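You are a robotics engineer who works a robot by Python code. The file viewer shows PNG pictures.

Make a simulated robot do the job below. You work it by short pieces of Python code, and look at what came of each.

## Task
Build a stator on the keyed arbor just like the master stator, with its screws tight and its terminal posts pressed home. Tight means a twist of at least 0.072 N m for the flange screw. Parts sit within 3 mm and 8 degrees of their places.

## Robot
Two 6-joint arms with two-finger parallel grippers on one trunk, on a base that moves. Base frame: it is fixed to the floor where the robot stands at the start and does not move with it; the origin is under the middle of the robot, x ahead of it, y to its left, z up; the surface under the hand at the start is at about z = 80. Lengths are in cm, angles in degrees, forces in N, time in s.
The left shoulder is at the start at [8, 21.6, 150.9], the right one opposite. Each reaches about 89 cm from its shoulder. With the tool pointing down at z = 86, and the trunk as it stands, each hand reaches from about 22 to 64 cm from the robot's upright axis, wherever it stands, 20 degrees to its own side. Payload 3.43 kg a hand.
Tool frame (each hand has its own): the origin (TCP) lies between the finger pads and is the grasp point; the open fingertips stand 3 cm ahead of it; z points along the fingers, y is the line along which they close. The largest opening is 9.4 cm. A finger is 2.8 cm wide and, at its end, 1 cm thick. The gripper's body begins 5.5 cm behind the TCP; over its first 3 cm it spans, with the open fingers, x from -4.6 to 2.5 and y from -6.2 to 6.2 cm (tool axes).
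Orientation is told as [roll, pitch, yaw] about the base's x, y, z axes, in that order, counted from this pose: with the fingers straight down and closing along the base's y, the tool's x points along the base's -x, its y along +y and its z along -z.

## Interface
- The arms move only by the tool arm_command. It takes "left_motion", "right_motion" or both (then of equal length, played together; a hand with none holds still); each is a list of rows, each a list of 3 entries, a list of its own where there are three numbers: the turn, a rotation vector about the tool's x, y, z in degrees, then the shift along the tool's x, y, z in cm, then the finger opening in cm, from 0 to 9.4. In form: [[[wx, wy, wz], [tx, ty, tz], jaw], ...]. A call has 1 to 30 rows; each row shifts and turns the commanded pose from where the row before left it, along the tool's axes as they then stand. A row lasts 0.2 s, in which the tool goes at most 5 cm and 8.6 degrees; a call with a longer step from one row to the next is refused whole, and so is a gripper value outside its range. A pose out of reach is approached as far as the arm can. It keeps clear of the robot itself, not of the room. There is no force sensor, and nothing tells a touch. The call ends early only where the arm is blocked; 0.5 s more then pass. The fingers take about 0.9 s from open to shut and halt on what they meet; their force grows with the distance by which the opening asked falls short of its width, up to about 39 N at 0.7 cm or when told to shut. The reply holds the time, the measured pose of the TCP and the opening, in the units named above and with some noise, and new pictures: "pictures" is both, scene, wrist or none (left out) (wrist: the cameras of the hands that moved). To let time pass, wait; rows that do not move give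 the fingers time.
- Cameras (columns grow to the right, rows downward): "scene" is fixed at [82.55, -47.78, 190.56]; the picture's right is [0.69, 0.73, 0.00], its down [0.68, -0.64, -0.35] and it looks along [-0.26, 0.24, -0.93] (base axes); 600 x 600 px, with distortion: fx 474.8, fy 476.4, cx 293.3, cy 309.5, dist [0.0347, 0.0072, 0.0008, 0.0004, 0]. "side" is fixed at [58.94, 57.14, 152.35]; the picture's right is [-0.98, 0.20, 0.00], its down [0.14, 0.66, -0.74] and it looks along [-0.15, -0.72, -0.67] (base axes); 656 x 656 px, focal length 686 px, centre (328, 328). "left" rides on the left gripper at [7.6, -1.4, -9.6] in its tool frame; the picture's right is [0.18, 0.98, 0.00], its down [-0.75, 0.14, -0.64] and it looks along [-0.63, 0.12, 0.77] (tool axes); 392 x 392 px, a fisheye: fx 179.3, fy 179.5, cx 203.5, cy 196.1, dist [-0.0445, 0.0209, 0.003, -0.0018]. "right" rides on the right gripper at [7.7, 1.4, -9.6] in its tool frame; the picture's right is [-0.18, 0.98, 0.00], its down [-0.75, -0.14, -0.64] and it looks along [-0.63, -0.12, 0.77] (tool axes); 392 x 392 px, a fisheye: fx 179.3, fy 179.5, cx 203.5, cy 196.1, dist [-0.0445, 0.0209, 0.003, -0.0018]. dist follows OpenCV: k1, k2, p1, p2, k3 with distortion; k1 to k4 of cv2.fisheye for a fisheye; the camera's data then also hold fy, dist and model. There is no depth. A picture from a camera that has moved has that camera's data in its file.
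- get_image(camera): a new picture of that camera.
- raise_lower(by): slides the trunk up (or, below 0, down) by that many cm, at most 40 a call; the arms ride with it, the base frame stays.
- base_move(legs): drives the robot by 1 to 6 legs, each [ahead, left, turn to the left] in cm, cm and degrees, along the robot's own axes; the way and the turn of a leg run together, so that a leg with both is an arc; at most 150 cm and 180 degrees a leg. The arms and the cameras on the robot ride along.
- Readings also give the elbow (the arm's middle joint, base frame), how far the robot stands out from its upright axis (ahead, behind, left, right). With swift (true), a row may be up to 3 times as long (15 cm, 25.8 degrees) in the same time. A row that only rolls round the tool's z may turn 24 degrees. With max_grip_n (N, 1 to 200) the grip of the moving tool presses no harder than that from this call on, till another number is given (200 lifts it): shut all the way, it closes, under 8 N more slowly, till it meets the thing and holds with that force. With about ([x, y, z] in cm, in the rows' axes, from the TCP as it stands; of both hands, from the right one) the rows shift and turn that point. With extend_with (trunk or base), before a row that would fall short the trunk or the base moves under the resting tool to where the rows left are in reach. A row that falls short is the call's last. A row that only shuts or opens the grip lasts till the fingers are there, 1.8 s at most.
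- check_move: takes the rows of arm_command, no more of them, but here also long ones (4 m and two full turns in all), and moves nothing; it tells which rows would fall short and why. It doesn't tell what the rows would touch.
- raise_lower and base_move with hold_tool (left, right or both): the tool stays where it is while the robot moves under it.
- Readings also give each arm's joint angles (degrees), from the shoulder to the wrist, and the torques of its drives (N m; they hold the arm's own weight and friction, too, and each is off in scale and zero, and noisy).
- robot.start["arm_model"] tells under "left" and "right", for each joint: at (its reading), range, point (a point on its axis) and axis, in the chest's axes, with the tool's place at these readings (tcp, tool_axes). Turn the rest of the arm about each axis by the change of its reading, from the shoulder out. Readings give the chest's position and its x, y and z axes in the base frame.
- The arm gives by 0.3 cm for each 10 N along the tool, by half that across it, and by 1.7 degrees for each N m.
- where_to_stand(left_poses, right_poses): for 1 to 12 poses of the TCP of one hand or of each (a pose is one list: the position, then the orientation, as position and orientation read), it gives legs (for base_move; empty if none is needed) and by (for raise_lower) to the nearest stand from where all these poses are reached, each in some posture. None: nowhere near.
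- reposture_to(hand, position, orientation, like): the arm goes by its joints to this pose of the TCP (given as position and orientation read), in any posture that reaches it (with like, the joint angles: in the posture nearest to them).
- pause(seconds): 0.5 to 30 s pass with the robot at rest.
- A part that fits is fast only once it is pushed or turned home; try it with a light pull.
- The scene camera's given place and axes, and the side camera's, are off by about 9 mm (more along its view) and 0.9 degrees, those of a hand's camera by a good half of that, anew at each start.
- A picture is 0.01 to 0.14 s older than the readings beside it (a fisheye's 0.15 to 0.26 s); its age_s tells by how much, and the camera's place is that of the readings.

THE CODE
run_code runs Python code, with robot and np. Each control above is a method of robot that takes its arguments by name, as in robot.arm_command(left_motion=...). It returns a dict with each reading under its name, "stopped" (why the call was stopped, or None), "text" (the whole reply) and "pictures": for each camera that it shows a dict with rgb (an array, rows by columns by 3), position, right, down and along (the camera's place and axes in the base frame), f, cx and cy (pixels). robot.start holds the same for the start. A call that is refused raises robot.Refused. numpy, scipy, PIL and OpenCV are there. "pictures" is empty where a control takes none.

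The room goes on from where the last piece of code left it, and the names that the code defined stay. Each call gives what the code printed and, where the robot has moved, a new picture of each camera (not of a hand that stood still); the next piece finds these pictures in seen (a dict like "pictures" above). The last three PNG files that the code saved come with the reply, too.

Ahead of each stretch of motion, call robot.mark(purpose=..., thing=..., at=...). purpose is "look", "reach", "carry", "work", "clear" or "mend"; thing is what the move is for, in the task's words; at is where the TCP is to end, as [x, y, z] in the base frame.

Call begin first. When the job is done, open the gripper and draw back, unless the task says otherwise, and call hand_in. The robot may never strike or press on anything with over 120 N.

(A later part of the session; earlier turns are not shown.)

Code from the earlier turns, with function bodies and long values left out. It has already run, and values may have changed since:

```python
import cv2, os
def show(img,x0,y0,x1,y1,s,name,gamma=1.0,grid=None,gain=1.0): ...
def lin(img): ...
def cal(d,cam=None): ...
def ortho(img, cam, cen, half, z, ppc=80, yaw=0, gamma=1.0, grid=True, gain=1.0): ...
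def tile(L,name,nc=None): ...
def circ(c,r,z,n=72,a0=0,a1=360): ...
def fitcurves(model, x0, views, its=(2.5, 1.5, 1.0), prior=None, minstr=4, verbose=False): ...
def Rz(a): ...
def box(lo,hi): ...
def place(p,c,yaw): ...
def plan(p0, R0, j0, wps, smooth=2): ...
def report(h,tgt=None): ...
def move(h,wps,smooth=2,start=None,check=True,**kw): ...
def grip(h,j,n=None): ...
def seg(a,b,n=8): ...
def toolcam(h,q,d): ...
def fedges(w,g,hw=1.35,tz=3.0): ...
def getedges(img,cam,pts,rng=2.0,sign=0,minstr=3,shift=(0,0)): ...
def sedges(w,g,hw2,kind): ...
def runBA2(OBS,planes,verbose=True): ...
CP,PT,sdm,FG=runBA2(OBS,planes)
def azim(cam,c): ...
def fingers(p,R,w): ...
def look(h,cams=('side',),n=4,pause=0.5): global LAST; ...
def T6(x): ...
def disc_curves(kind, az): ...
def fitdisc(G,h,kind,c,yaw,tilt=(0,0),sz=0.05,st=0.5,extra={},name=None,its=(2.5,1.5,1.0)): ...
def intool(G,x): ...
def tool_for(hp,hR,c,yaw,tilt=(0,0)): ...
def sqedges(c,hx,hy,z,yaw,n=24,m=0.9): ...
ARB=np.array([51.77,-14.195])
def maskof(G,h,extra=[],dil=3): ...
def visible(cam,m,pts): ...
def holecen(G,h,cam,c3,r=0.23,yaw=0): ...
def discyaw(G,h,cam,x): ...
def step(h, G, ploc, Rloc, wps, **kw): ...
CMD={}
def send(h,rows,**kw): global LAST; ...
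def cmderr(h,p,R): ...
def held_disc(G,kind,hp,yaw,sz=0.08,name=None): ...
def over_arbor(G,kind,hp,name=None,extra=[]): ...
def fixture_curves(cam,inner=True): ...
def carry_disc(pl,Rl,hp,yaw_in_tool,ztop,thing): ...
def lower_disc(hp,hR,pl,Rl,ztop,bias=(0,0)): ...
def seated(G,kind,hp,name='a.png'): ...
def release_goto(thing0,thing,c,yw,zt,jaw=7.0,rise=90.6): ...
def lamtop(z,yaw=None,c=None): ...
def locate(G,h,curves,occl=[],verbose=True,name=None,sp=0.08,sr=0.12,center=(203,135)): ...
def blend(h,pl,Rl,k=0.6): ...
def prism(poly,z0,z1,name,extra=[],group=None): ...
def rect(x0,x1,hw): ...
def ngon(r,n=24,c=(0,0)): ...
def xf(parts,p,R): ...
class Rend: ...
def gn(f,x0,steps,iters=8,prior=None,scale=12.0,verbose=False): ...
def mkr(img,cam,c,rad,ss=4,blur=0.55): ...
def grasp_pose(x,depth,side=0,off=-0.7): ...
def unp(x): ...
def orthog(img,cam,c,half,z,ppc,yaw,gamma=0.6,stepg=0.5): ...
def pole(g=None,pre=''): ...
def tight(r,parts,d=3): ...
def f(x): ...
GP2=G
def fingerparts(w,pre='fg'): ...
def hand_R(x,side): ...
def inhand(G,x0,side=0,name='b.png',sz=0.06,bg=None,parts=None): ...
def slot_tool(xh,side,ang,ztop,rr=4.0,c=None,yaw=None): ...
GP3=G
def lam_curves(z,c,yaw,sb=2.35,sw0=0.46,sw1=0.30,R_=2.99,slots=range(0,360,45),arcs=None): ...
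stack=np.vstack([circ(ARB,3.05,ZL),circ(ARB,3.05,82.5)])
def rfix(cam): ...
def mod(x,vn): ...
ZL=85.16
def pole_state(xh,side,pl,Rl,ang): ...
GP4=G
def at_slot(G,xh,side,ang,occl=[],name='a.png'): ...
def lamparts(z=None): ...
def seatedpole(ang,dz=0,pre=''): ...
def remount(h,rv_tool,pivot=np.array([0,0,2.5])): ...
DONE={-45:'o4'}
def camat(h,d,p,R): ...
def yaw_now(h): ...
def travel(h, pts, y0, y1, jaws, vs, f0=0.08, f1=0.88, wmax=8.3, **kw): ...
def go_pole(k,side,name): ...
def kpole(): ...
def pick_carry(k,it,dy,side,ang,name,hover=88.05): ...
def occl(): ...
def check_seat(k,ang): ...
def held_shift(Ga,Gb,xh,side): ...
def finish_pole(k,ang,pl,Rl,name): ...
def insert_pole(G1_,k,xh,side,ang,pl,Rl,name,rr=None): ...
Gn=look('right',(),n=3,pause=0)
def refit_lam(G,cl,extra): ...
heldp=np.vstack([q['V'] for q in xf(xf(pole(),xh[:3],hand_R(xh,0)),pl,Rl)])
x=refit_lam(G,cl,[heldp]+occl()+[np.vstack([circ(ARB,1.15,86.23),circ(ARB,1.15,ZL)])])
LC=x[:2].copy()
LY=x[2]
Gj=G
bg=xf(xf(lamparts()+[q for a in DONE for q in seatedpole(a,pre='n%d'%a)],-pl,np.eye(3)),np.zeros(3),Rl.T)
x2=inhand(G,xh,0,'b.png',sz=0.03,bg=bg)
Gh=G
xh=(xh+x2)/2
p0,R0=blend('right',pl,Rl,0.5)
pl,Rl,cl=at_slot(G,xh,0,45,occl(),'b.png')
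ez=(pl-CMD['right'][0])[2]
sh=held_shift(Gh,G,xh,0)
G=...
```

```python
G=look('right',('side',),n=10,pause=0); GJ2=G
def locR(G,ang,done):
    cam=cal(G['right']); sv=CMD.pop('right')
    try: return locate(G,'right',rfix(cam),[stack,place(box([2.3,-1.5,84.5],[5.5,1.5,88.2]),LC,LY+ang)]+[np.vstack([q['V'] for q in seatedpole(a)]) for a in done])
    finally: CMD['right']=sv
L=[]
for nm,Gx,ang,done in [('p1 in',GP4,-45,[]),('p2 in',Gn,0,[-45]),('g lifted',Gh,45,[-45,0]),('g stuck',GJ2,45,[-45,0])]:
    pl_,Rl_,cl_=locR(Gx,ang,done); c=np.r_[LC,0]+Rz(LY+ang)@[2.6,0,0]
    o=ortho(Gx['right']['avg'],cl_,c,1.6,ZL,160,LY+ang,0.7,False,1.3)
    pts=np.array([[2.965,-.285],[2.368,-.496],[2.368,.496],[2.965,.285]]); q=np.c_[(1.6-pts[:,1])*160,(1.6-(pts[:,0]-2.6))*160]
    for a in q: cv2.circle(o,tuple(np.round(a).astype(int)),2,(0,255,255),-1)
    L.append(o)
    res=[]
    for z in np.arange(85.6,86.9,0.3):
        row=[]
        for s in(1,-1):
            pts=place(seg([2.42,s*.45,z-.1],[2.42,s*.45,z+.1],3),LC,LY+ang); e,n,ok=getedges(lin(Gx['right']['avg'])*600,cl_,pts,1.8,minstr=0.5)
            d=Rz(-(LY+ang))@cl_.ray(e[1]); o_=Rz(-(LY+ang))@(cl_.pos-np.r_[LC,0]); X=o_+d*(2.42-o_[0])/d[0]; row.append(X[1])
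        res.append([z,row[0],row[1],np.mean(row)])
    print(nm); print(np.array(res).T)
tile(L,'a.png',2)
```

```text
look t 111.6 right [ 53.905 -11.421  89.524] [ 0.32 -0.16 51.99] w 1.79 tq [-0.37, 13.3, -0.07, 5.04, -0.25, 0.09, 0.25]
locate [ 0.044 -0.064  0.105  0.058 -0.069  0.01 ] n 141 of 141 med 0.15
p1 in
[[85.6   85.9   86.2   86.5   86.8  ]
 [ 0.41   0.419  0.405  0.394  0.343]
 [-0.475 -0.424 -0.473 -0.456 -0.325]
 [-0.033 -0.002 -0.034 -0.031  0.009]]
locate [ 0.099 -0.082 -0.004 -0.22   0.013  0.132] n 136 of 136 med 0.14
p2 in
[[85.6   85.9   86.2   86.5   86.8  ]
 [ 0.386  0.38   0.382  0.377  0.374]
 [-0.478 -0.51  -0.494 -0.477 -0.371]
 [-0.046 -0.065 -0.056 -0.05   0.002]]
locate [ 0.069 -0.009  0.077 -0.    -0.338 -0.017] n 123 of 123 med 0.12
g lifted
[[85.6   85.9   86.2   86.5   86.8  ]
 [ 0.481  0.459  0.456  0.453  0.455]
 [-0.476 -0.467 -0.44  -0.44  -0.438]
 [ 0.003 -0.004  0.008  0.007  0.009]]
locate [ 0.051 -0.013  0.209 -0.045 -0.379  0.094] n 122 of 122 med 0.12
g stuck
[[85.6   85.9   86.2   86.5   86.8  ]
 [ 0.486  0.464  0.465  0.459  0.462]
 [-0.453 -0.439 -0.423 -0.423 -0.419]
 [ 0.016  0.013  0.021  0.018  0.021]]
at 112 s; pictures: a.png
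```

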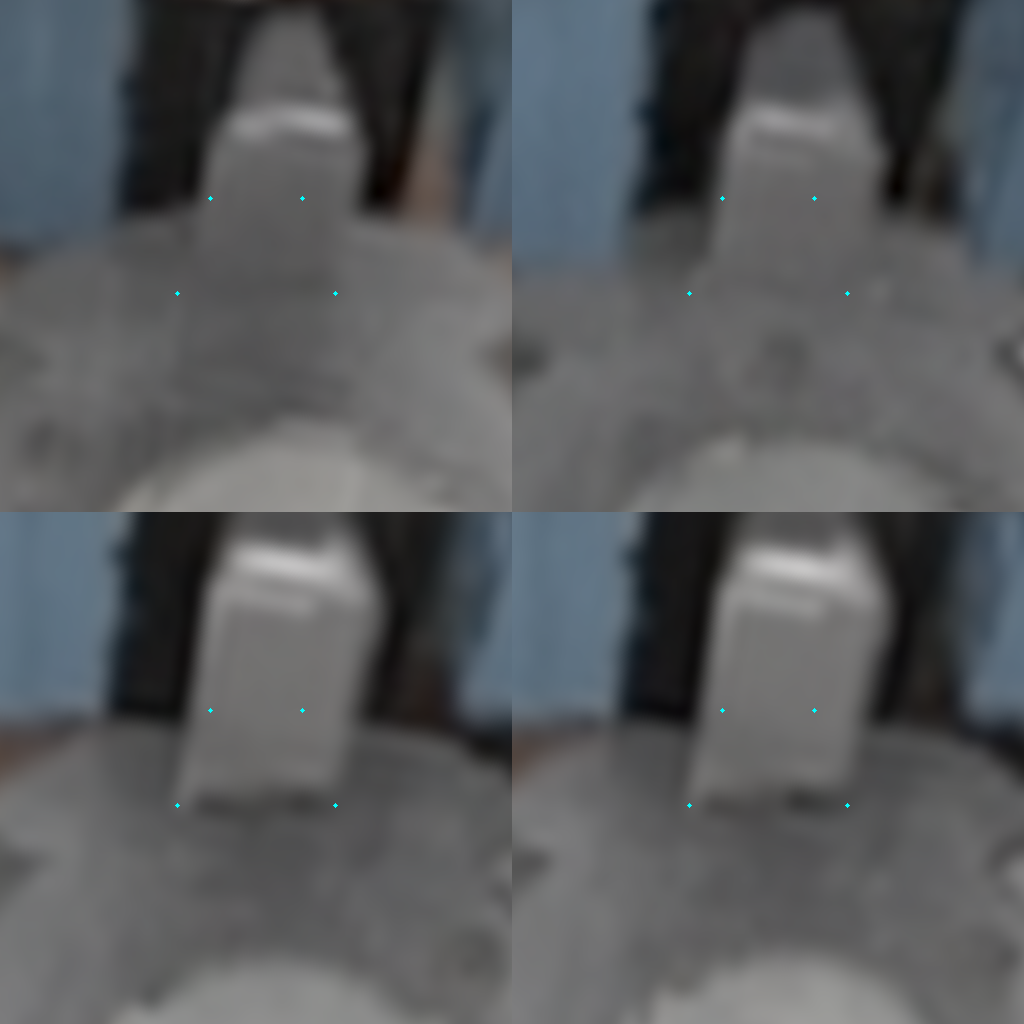

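```python
robot.mark(purpose='work',thing='green pole',at=CMD['right'][0].tolist())
p0,R0=CMD['right']; Q=Rz(LY+45)
move('right',[(p0+Q@[-0.03,-0.05,0.08],R0,0,0.2),(p0+Q@[-0.04,-0.10,0.08],R0,0,0.2)],smooth=0,start=(p0,R0))
G=look('right',(),n=4); pl,Rl,cl=at_slot(G,xh,0,45,occl(),'b.png'); ez=(pl-CMD['right'][0])[2]; sh=held_shift(Gh,G,xh,0)
```

```text
t 112.2 right pose [ 53.924 -11.382  89.639] [ 0.3  -0.27 52.16] read [53.83, -11.55, 89.62] [0.4, -0.3, 52.1] w 1.79 err [-0.045  0.196  0.214]
   q [-40.1, 19.6, 0.0, 72.0, 0.4, -91.3, 0.0] tq [0.78, 12.12, -0.15, 4.56, -0.61, -0.29, 0.23] chest [12.47, -29.74, 145.83]
look t 112.7 right [ 53.933 -11.391  89.635] [ 0.34 -0.32 52.15] w 1.79 tq [0.16, 12.28, -0.12, 4.53, -0.54, -0.28, 0.25]
locate [ 0.016 -0.05   0.107 -0.059 -0.326 -0.007] n 123 of 123 med 0.13
   actual-cmd [-0.02   0.136  0.316] [ 0.26 -0.16  0.05]
pole (by its dovetail end) r,t,ztop [ 4.061 -0.01  87.534] tilt/yaw [-0.42  1.22 -0.09]
held shift px 0.0 mismatch 0.002
at 113 s; pictures: scene, side, b.png
```

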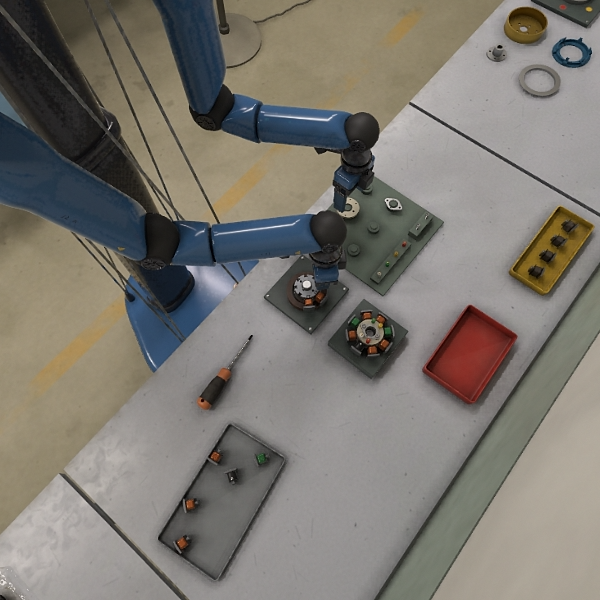

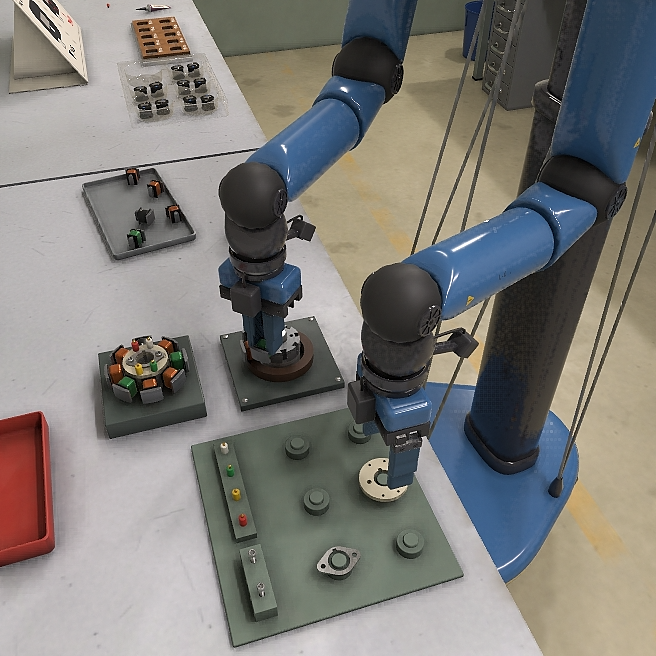

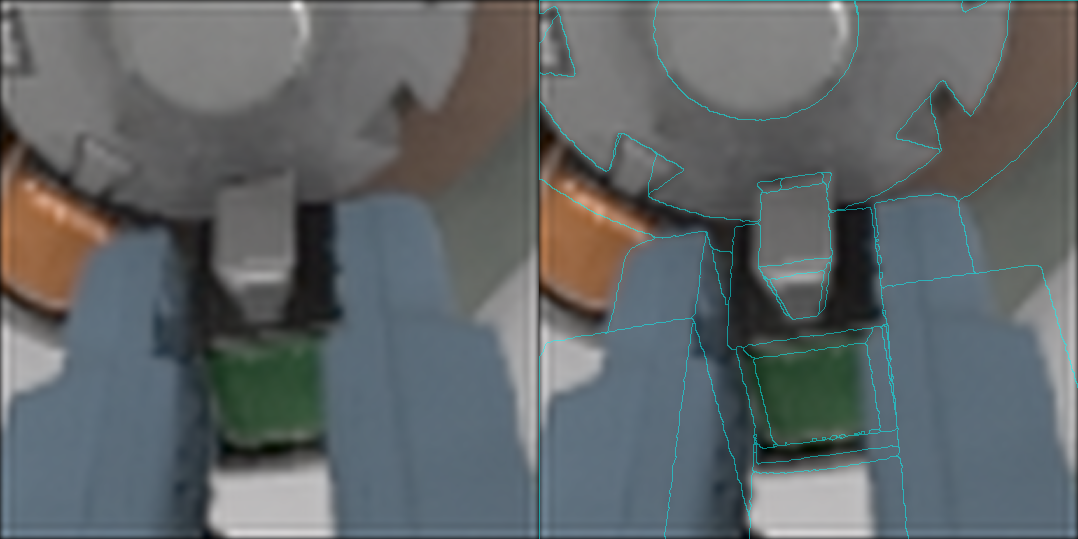

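```python
def cmd_tip(r,t,z,ang=45,side=0):
    p0,R0=CMD['right']; Q=Rz(LY+ang); cur=Q.T@(p0+R0@(xh[:3]+hand_R(xh,side)@[-1.3,0,-2.4])-np.r_[LC,0])+[1.3,0,2.4]
    return p0+Q@(np.array([r,t,z])-cur)
p0,R0=CMD['right']
move('right',[(cmd_tip(3.99,-0.09,87.42),R0,0,0.2),(cmd_tip(4.0,-0.14,87.42),R0,0,0.05),(cmd_tip(4.0,-0.08,87.36),R0,0,0.05)],smooth=0,start=(p0,R0))
G=look('right',(),n=4); pl,Rl,cl=at_slot(G,xh,0,45,occl(),'b.png'); ez=(pl-CMD['right'][0])[2]; sh=held_shift(Gh,G,xh,0)
```

```text
t 114.0 right pose [ 53.773 -11.556  89.746] [ 0.28 -0.17 51.98] read [53.94, -11.68, 89.58] [0.3, -0.1, 52.0] w 1.79 err [-0.205 -0.044  0.183]
   q [-40.0, 19.6, 0.0, 72.0, 0.3, -91.6, 0.0] tq [-0.72, 15.29, -0.2, 5.87, -0.29, 0.05, 0.28] chest [12.49, -29.76, 145.84]
look t 114.5 right [ 53.77  -11.549  89.742] [ 0.27 -0.14 51.99] w 1.79 tq [-0.51, 14.99, 0.01, 5.99, -0.24, 0.12, 0.28]
locate [ 0.256 -0.033  0.01  -0.096 -0.308  0.094] n 119 of 119 med 0.12
   actual-cmd [ 0.048 -0.071  0.189] [ 0.04 -0.09 -0.02]
pole (by its dovetail end) r,t,ztop [ 3.981 -0.165 87.548] tilt/yaw [-0.5   1.43 -0.15]
held shift px 0.0 mismatch 0.002
at 115 s; pictures: scene, side, b.png
```

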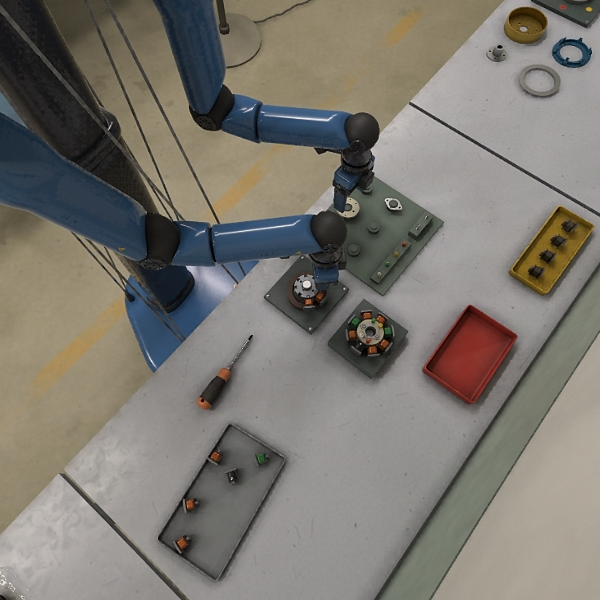

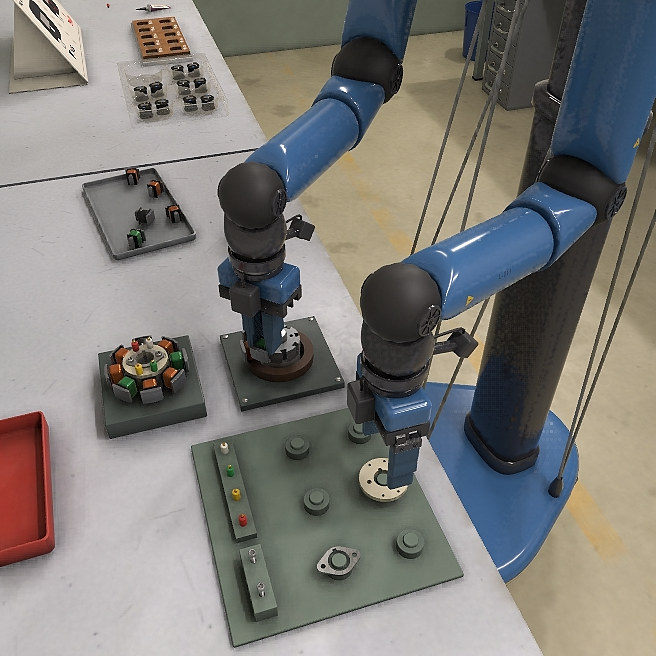

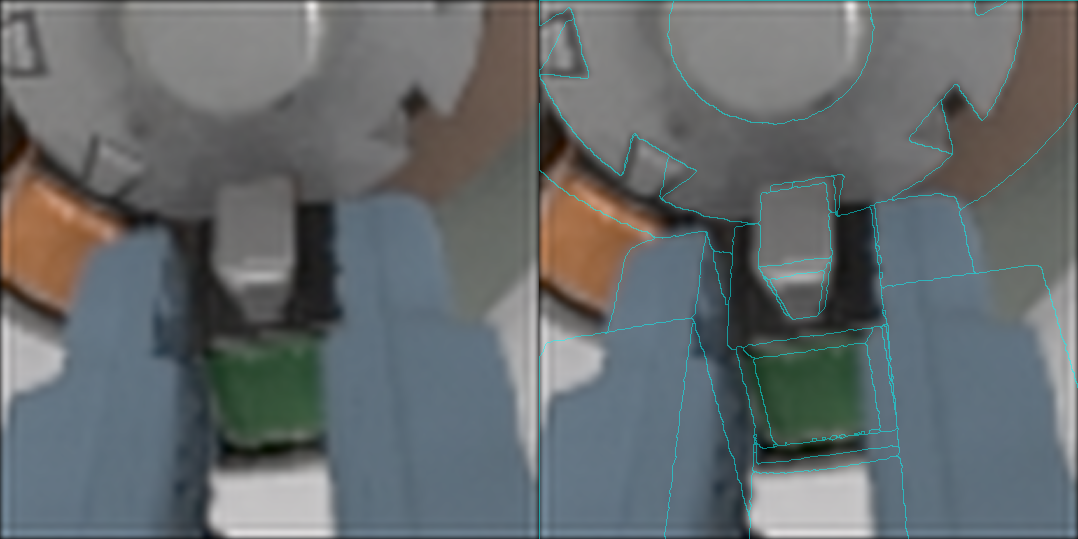

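```python
G=look('right',('side',),n=12,pause=0); GJ3=G
def clahe(o):
    g=o.astype(np.float32); lo,hi=np.percentile(g[o.shape[0]//3:],[3,99]); return np.clip((g-lo)/(hi-lo)*255,0,255).astype(np.uint8)
L=[]
for nm,Gx,ang,done in [('p1 hover',GP3,-45,[]),('jam1',Gj,45,[-45,0]),('g stuck',GJ2,45,[-45,0]),('now',GJ3,45,[-45,0])]:
    pl_,Rl_,cl_=locR(Gx,ang,done); c=np.r_[LC,0]+Rz(LY+ang)@[2.6,0,0]
    o=clahe(ortho(Gx['right']['avg'],cl_,c,1.3,ZL,200,LY+ang,1.0,False))
    pts=np.array([[2.965,-.285],[2.368,-.496],[2.368,.496],[2.965,.285]]); q=np.c_[(1.3-pts[:,1])*200,(1.3-(pts[:,0]-2.6))*200]
    for a in q: cv2.circle(o,tuple(np.round(a).astype(int)),2,(0,255,255),-1)
    L.append(o)
tile(L,'a.png',2)
tile([show(G['side']['avg'],240,320,300,375,17,None,0.55,5)],'b.png')
```

```text
look t 114.5 right [ 53.77  -11.549  89.742] [ 0.27 -0.14 51.99] w 1.79 tq [-0.51, 14.99, 0.01, 5.99, -0.24, 0.12, 0.28]
locate [-0.067 -0.188  0.052  0.042 -0.053  0.002] n 138 of 138 med 0.14
locate [ 0.063 -0.068  0.241  0.002 -0.483  0.005] n 123 of 124 med 0.14
locate [ 0.051 -0.013  0.209 -0.045 -0.379  0.094] n 122 of 122 med 0.12
locate [ 0.256 -0.04   0.012 -0.062 -0.313  0.089] n 119 of 119 med 0.12
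at 115 s; pictures: a.png, b.png
```

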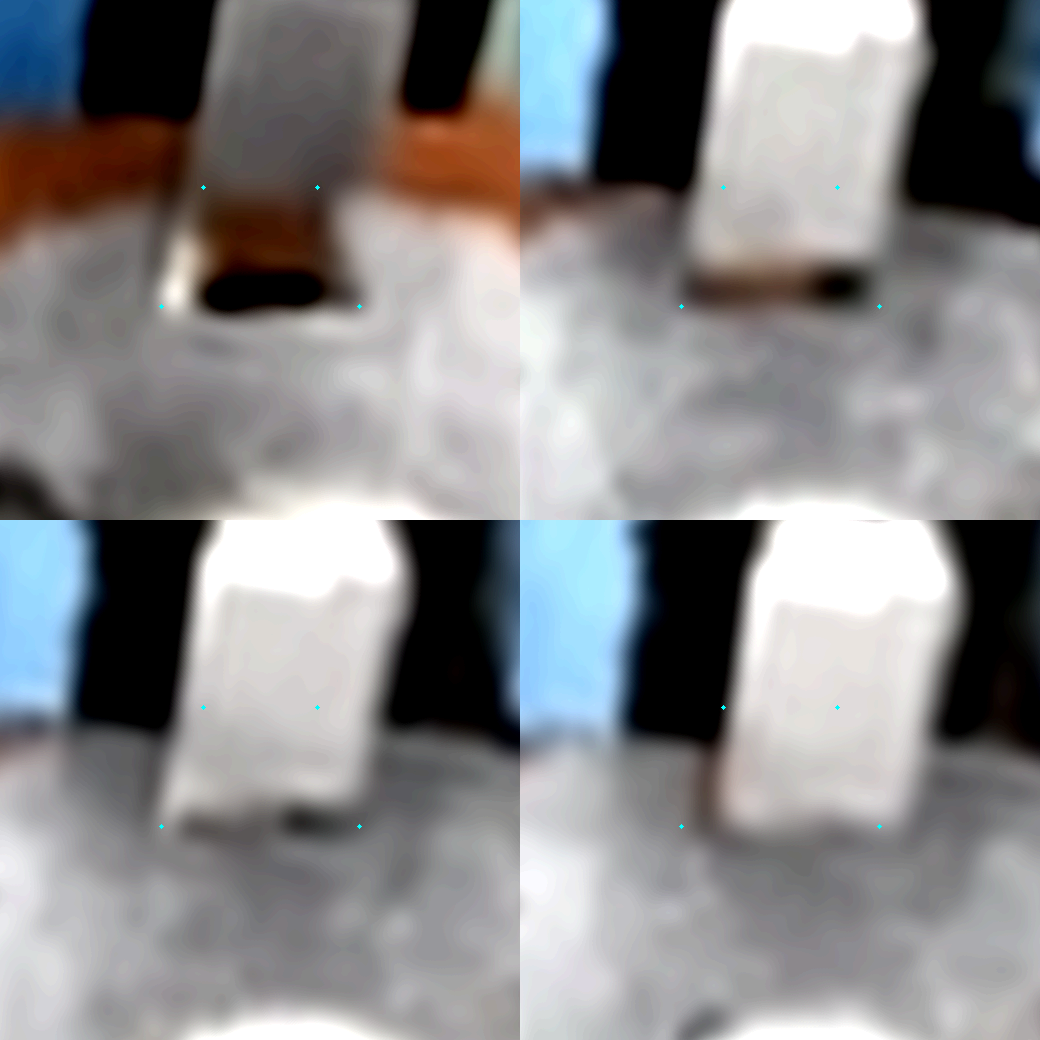

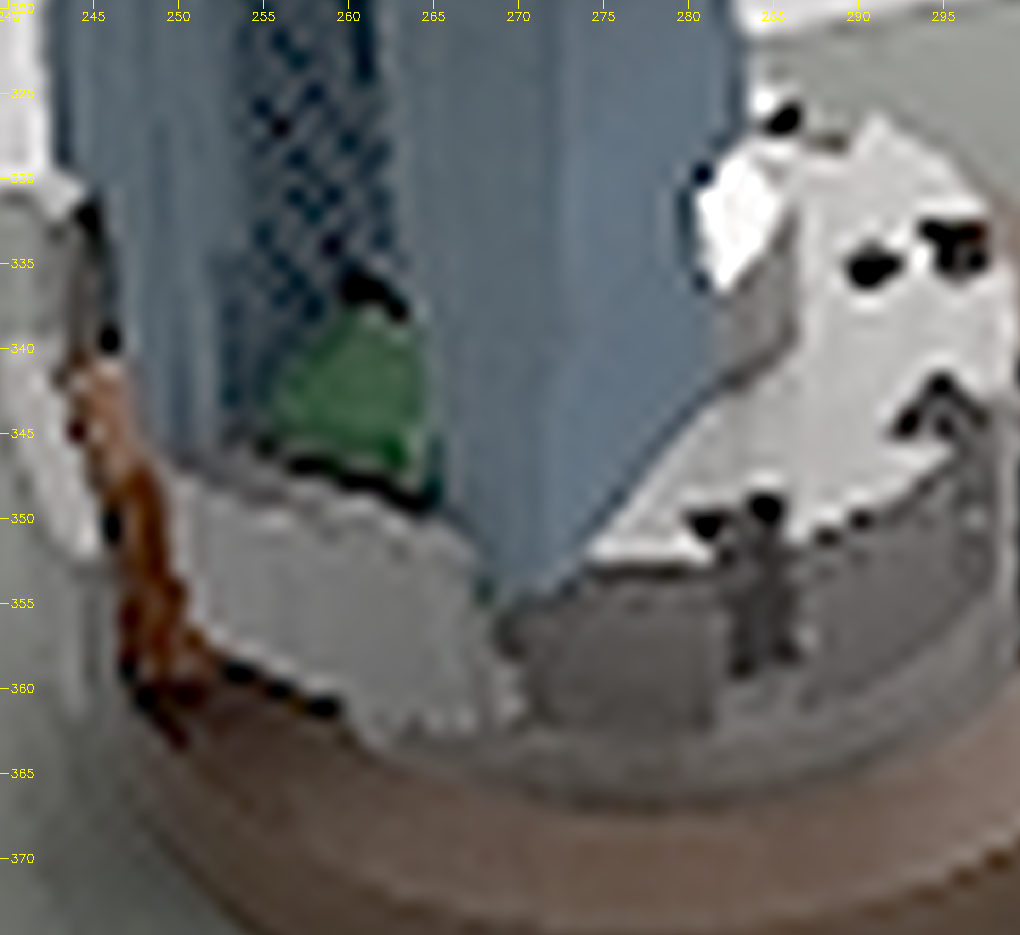

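```python
p0,R0=CMD['right']
move('right',[(cmd_tip(4.0,-0.05,87.38),R0,0,0.04),(cmd_tip(4.0,0.13,87.38),R0,0,0.025),(cmd_tip(4.0,0.04,87.33),R0,0,0.04)],smooth=0,start=(p0,R0))
G=look('right',(),n=4); pl,Rl,cl=at_slot(G,xh,0,45,occl(),'b.png'); ez=(pl-CMD['right'][0])[2]; sh=held_shift(Gh,G,xh,0)
```

```text
t 117.0 right pose [ 53.864 -11.437  89.624] [ 0.3  -0.08 52.05] read [53.78, -11.53, 89.55] [0.2, -0.2, 52.1] w 1.79 err [-0.021  0.     0.09 ]
   q [-40.2, 19.6, 0.0, 72.1, 0.3, -91.5, 0.1] tq [0.12, 13.84, -0.15, 5.72, -0.23, -0.21, 0.21] chest [12.51, -29.74, 145.83]
look t 117.5 right [ 53.862 -11.437  89.618] [ 0.35 -0.12 52.05] w 1.79 tq [-0.33, 14.08, 0.06, 5.84, -0.27, -0.22, 0.27]
locate [ 0.063 -0.031  0.145 -0.052 -0.48   0.066] n 122 of 122 med 0.12
   actual-cmd [ 0.04  -0.032  0.229] [ 0.12 -0.18  0.01]
pole (by its dovetail end) r,t,ztop [ 4.017 -0.016 87.556] tilt/yaw [-0.53  1.31 -0.12]
held shift px 0.0 mismatch 0.003
at 118 s; pictures: scene, side, b.png
```

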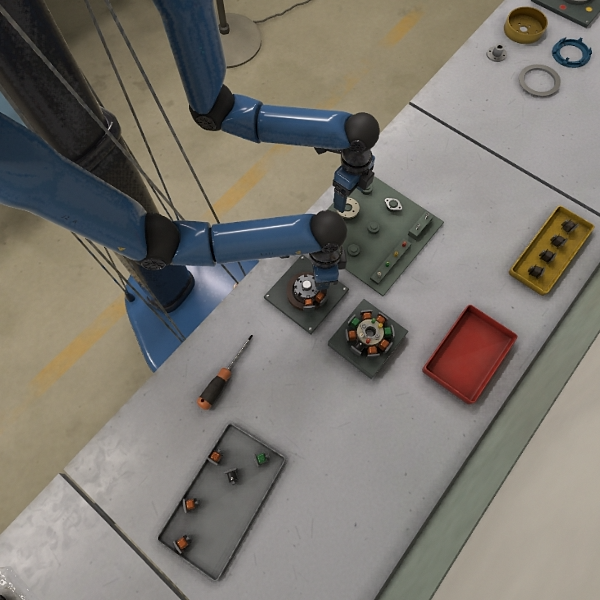

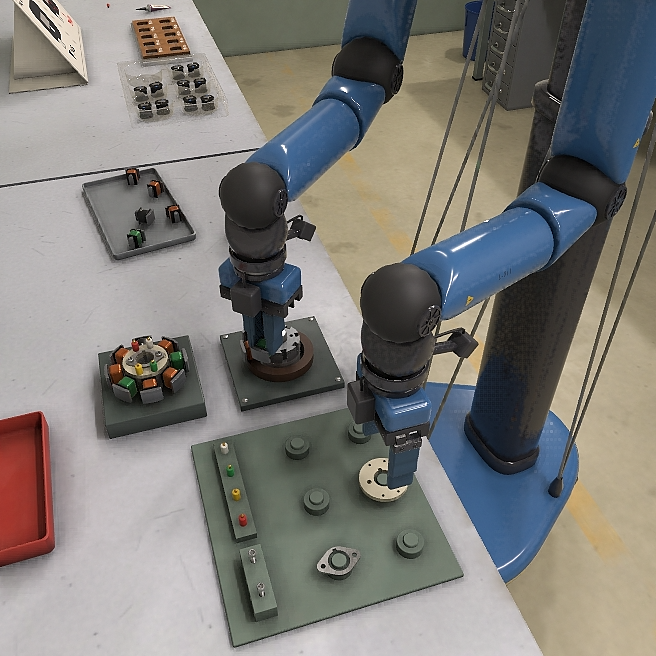

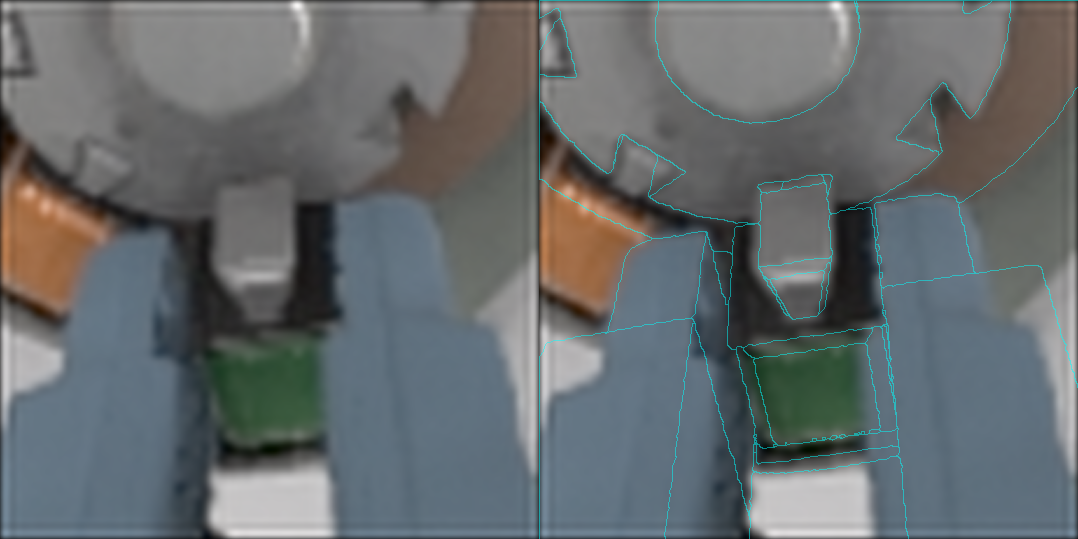

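```python
p0,R0=CMD['right']
move('right',[(cmd_tip(4.02,0.10,87.38),R0,0,0.04),(cmd_tip(4.02,0.22,87.38),R0,0,0.02)],smooth=0,start=(p0,R0))
G=look('right',(),n=6); pl,Rl,cl=at_slot(G,xh,0,45,occl(),'b.png'); ez=(pl-CMD['right'][0])[2]; sh=held_shift(Gh,G,xh,0)
```

```text
t 119.4 right pose [ 53.696 -11.416  89.551] [ 0.32 -0.14 52.07] read [53.83, -11.36, 89.62] [0.3, -0.2, 52.0] w 1.79 err [-0.06  -0.107 -0.032]
   q [-40.3, 19.6, 0.0, 72.1, 0.2, -91.5, 0.3] tq [-0.75, 14.16, -0.2, 5.66, -0.06, -0.12, 0.27] chest [12.52, -29.74, 145.83]
look t 119.9 right [ 53.694 -11.415  89.55 ] [ 0.33 -0.14 52.07] w 1.79 tq [-0.65, 14.35, -0.05, 5.76, -0.07, -0.1, 0.28]
locate [ 0.161  0.014  0.204 -0.09  -0.396  0.043] n 119 of 119 med 0.11
   actual-cmd [ 0.098 -0.093  0.172] [ 0.08 -0.13  0.01]
pole (by its dovetail end) r,t,ztop [ 4.021  0.082 87.55 ] tilt/yaw [-0.51  1.38 -0.12]
held shift px 0.0 mismatch 0.004
at 120 s; pictures: scene, side, b.png
```

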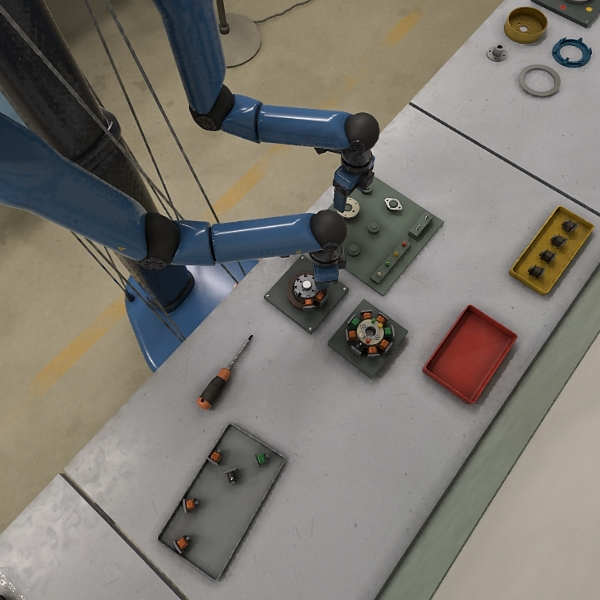

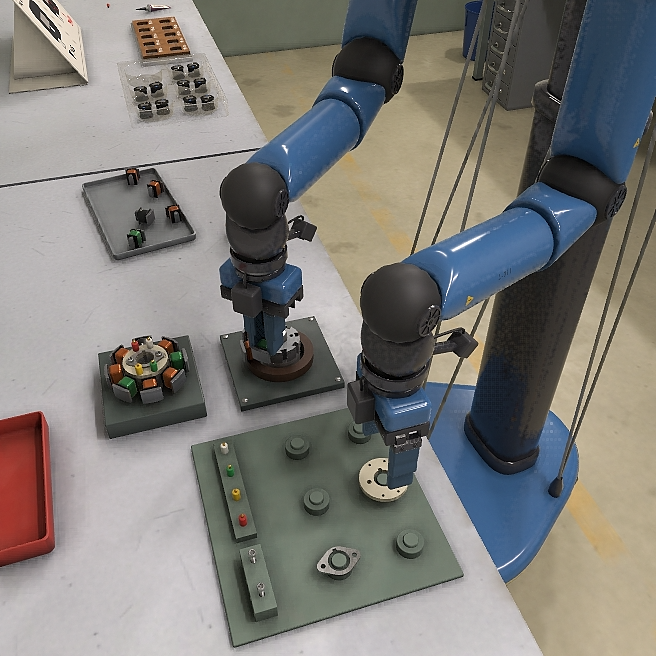

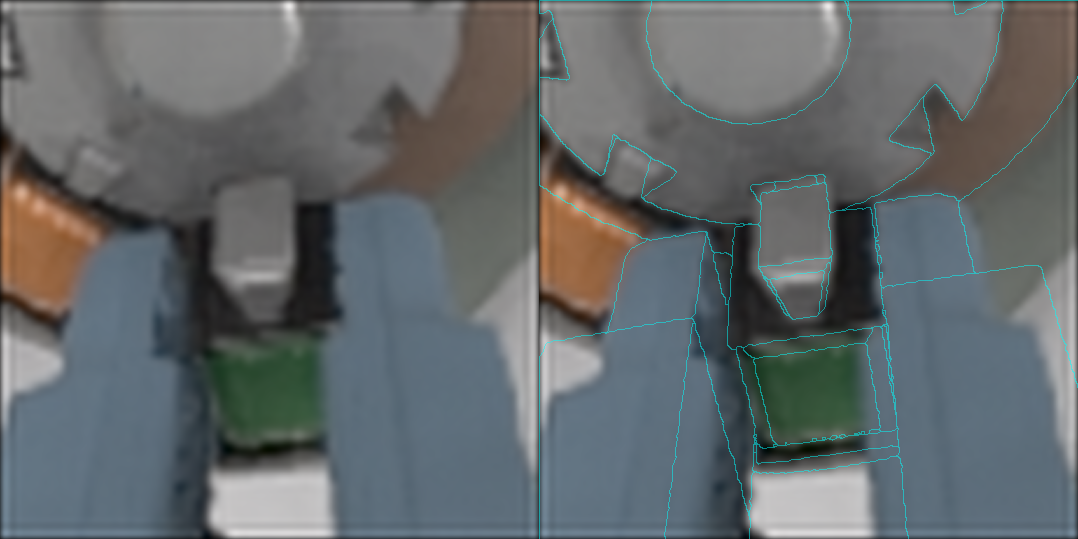

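```python
p0,R0=CMD['right']
move('right',[(cmd_tip(4.125,0.165,87.38),R0,0,0.035),(cmd_tip(4.08,0.10,87.38),R0,0,0.03),(cmd_tip(4.07,0.0,87.38),R0,0,0.02)],smooth=0,start=(p0,R0))
G=look('right',(),n=6); pl,Rl,cl=at_slot(G,xh,0,45,occl(),'b.png'); ez=(pl-CMD['right'][0])[2]; sh=held_shift(Gh,G,xh,0)
def slotpic(G,cl,ang):
    c=np.r_[LC,0]+Rz(LY+ang)@[2.6,0,0]; o=clahe(ortho(G['right']['avg'],cl,c,1.3,ZL,200,LY+ang,1.0,False))
    pts=np.array([[2.965,-.285],[2.368,-.496],[2.368,.496],[2.965,.285]]); q=np.c_[(1.3-pts[:,1])*200,(1.3-(pts[:,0]-2.6))*200]
    for a in q: cv2.circle(o,tuple(np.round(a).astype(int)),2,(0,255,255),-1)
    return o
tile([slotpic(G,cl,45)],'a.png')
```

```text
t 122.6 right pose [ 53.865 -11.37   89.685] [ 0.38  0.04 52.11] read [53.88, -11.61, 89.68] [0.4, -0.2, 52.0] w 1.79 err [-0.094  0.037  0.102]
   q [-40.1, 19.8, 0.0, 71.7, 0.4, -91.5, 0.1] tq [0.64, 15.33, -0.03, 5.78, -0.52, 0.09, 0.21] chest [12.48, -29.72, 145.83]
look t 123.1 right [ 53.876 -11.371  89.685] [ 0.38  0.04 52.1 ] w 1.79 tq [0.24, 14.85, -0.15, 5.92, -0.55, 0.07, 0.26]
locate [ 0.087 -0.007  0.054  0.02  -0.354  0.006] n 124 of 124 med 0.12
   actual-cmd [0.004 0.03  0.156] [0.08 0.07 0.  ]
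pole (by its dovetail end) r,t,ztop [ 4.098  0.024 87.536] tilt/yaw [-0.36  1.5  -0.13]
held shift px 0.0 mismatch 0.002
at 123 s; pictures: scene, side, b.png, a.png
```

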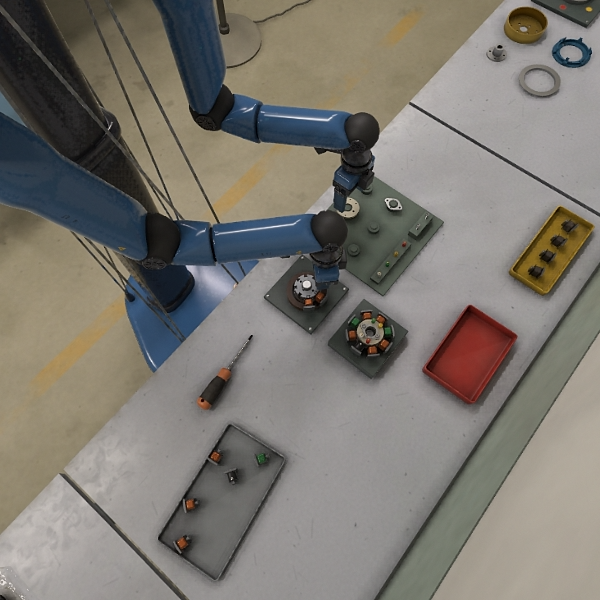

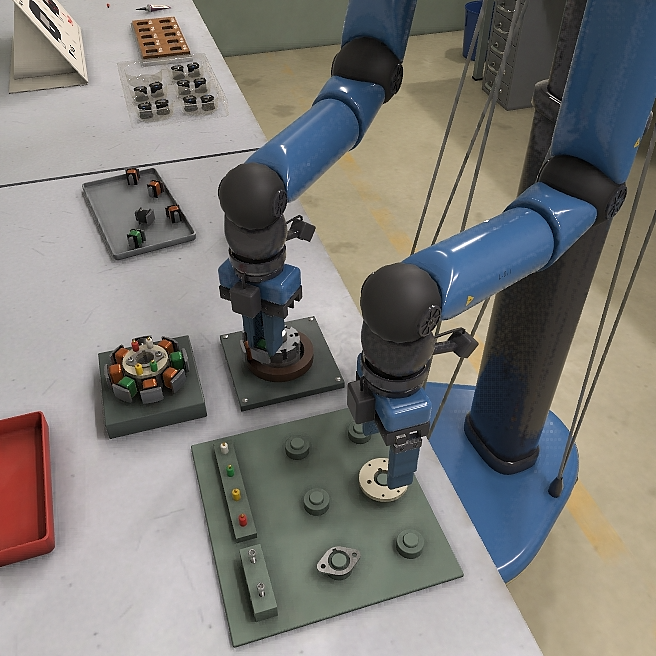

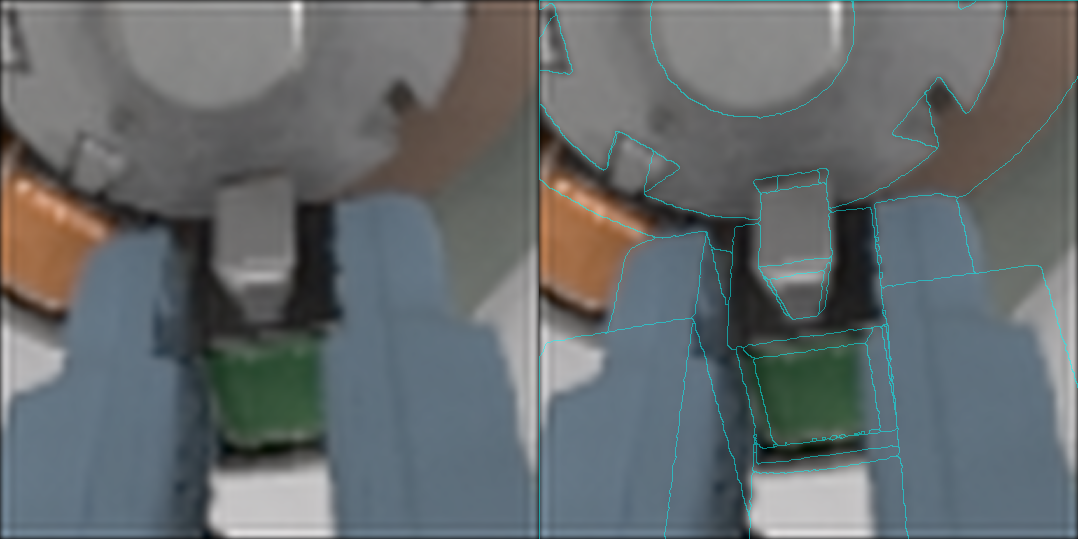

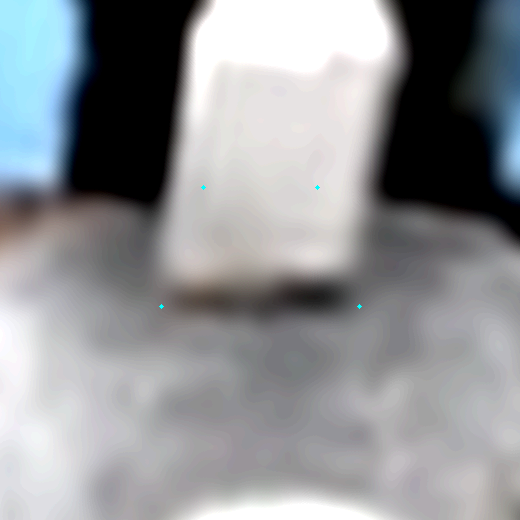

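```python
G=look('right',(),n=14,pause=0); GJ4=G
def faceimg(Gx,xh_,half=1.6,ppc=150,xface=-1.6):
    cam=toolcam('right',CP['right'],Gx['right']); n=int(2*half*ppc); t=(np.arange(n)+.5)/ppc-half
    zz,yy=np.meshgrid(-t-1.3,-t,indexing='ij'); X=np.stack([np.full_like(zz,xface),yy,zz],-1)@hand_R(xh_,0).T+xh_[:3]
    uv=cam.proj(X).astype(np.float32); return cv2.remap(Gx['right']['avg'],uv[...,0],uv[...,1],cv2.INTER_CUBIC)
sets=[('o4 tray',GP2,[-0.594,-0.019,2.269,0,0,0]),('o4 hover',GP3,[-0.594,-0.019,2.269,0,0,0]),('o2 in',Gn,[-0.762,-0.03,2.305,0,0,0]),('g lifted',Gh,[-0.634,-0.03,2.24,0,0,1.5]),('g jam1',Gj,[-0.634,-0.03,2.24,0,0,1.5]),('g now',GJ4,[-0.634,-0.03,2.24,0,0,1.5])]
L=[]
for nm,Gx,x_ in sets:
    o=faceimg(Gx,np.array(x_,float),ppc=120); g=o.mean(2); out=[]
    for z in (-0.6,-0.9,-1.2,-1.5):
        i=int((1.6-(z+1.3))*120); row=g[i-12:i+12].mean(0); c=192; pl_=np.median(row[c-25:c+25]); lo=min(row[c-100:c-60]); lo2=min(row[c+60:c+100])
        for gam in (2.2,):
            a=np.clip((row[c-80:c]**gam-lo**gam)/(pl_**gam-lo**gam),0,1).sum(); b=np.clip((row[c:c+80]**gam-lo2**gam)/(pl_**gam-lo2**gam),0,1).sum(); out.append((round((a+b)/120,3),round((a-b)/240,3)))
    print(nm,[(float(a),float(b)) for a,b in out]); L.append(np.clip((o/np.percentile(o,99))**0.8*255,0,255).astype(np.uint8))
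tile(L,'a.png',3)
tile([show(Gx['right']['avg'],186,142,218,180,12,None,0.8,None,1.6) for nm,Gx,_ in sets],'b.png',3)
```

```text
look t 123.1 right [ 53.876 -11.371  89.685] [ 0.38  0.04 52.1 ] w 1.79 tq [0.24, 14.85, -0.15, 5.92, -0.55, 0.07, 0.26]
o4 tray [(0.8550000190734863, 0.020999999716877937), (0.8799999952316284, 0.017000000923871994), (0.8960000276565552, 0.014999999664723873), (0.8460000157356262, 0.07000000029802322)]
o4 hover [(0.8629999756813049, 0.020999999716877937), (0.8849999904632568, 0.017000000923871994), (0.9020000100135803, 0.014000000432133675), (0.9700000286102295, 0.0020000000949949026)]
code73:15: RuntimeWarning: invalid value encountered in power
  print(nm,[(float(a),float(b)) for a,b in out]); L.append(np.clip((o/np.percentile(o,99))**0.8*255,0,255).astype(np.uint8))
code73:15: RuntimeWarning: invalid value encountered in cast
  print(nm,[(float(a),float(b)) for a,b in out]); L.append(np.clip((o/np.percentile(o,99))**0.8*255,0,255).astype(np.uint8))
o2 in [(0.8370000123977661, 0.03400000184774399), (0.8859999775886536, 0.017999999225139618), (0.9589999914169312, -0.01899999938905239), (0.9120000004768372, 0.009999999776482582)]
g lifted [(0.8769999742507935, 0.013000000268220901), (0.8939999938011169, 0.014000000432133675), (0.8840000033378601, 0.012000000104308128), (0.8769999742507935, 0.0020000000949949026)]
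g jam1 [(0.8640000224113464, 0.023000000044703484), (0.8970000147819519, 0.014000000432133675), (0.8889999985694885, 0.014999999664723873), (0.8920000195503235, 0.008999999612569809)]
g now [(0.8690000176429749, 0.020999999716877937), (0.8840000033378601, 0.01899999938905239), (0.878000020980835, 0.013000000268220901), (0.8759999871253967, 0.0010000000474974513)]
at 123 s; pictures: a.png, b.png
```

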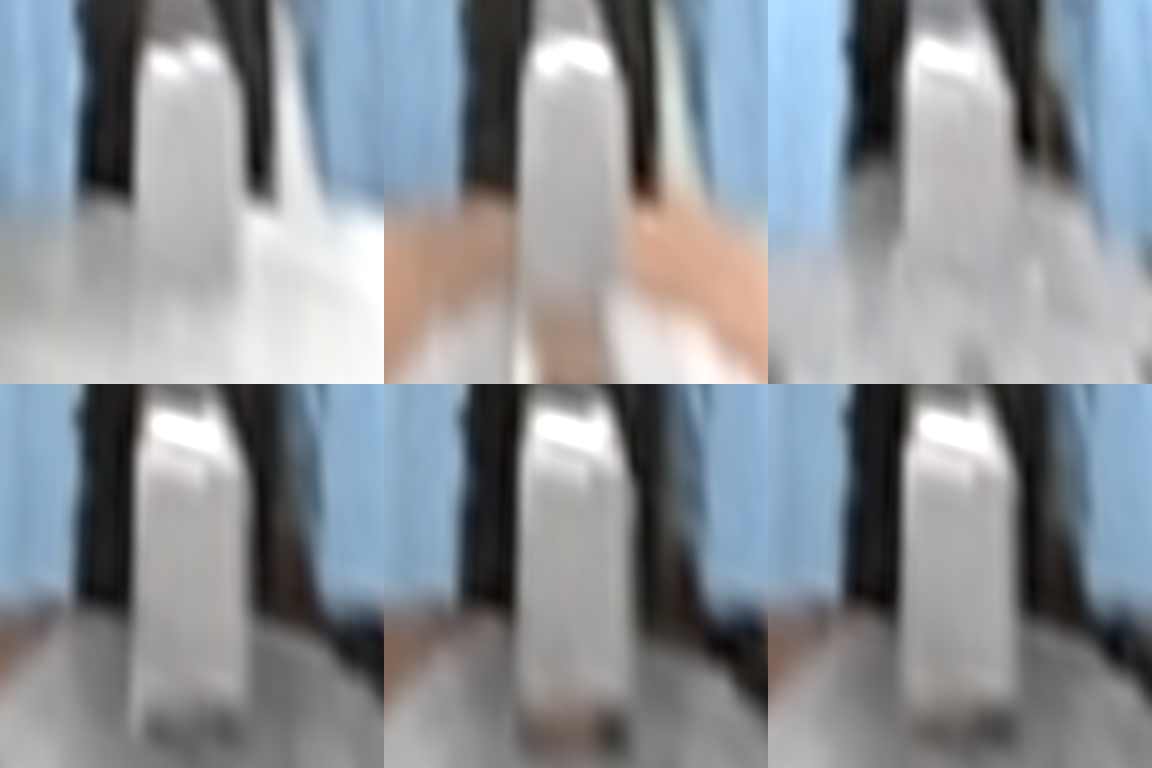

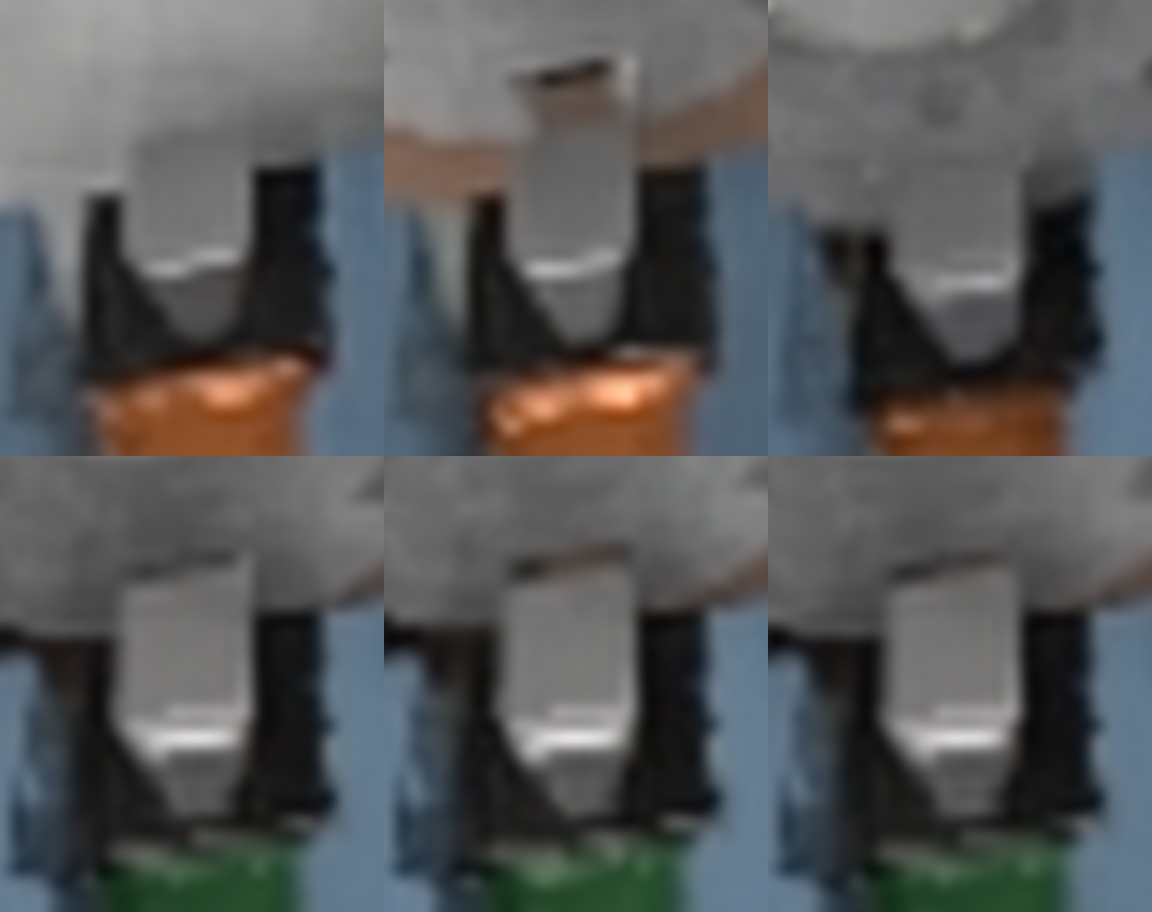

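```python
robot.mark(purpose='mend',thing='green pole',at=(CMD['right'][0]+[0,0,.75]).tolist())
p0,R0=CMD['right']
move('right',[(cmd_tip(4.1,0.03,88.15),R0,0,0.3)],smooth=1,start=(p0,R0))
G=look('right',('side',),n=14); GH2=G; pl,Rl,cl=at_slot(G,xh,0,45,occl(),'c.png')
tile([show(Gx['right']['avg'],184,138,220,198,14,None,0.8,5,1.6) for Gx in (GP3,G)],'b.png')
p3=locR(GP3,-45,[]); tile([slotpic(GP3,p3[2],-45),slotpic(G,cl,45)],'a.png')
```

```text
t 124.4 right pose [ 53.774 -11.398  90.322] [ 0.43 -0.01 52.01] read [53.92, -11.45, 90.37] [0.2, 0.0, 52.1] w 1.79 err [-0.181 -0.032 -0.032]
   q [-40.2, 19.7, 0.0, 73.1, 0.3, -92.7, 0.1] tq [-0.21, 16.95, -0.08, 7.16, -0.29, -0.09, 0.23] chest [12.54, -29.73, 145.83]
look t 124.9 right [ 53.764 -11.399  90.33 ] [ 0.42 -0.   52.01] w 1.79 tq [-0.22, 16.48, 0.01, 6.9, -0.33, 0.02, 0.26]
locate [ 0.219 -0.025  0.048 -0.018 -0.452  0.078] n 119 of 119 med 0.11
   actual-cmd [ 0.028 -0.059  0.025] [ 0.1  -0.03 -0.01]
pole (by its dovetail end) r,t,ztop [ 4.079 -0.025 88.174] tilt/yaw [-0.42  1.42 -0.14]
locate [-0.067 -0.188  0.052  0.042 -0.053  0.002] n 138 of 138 med 0.14
at 125 s; pictures: scene, right, side, c.png, b.png, a.png
```

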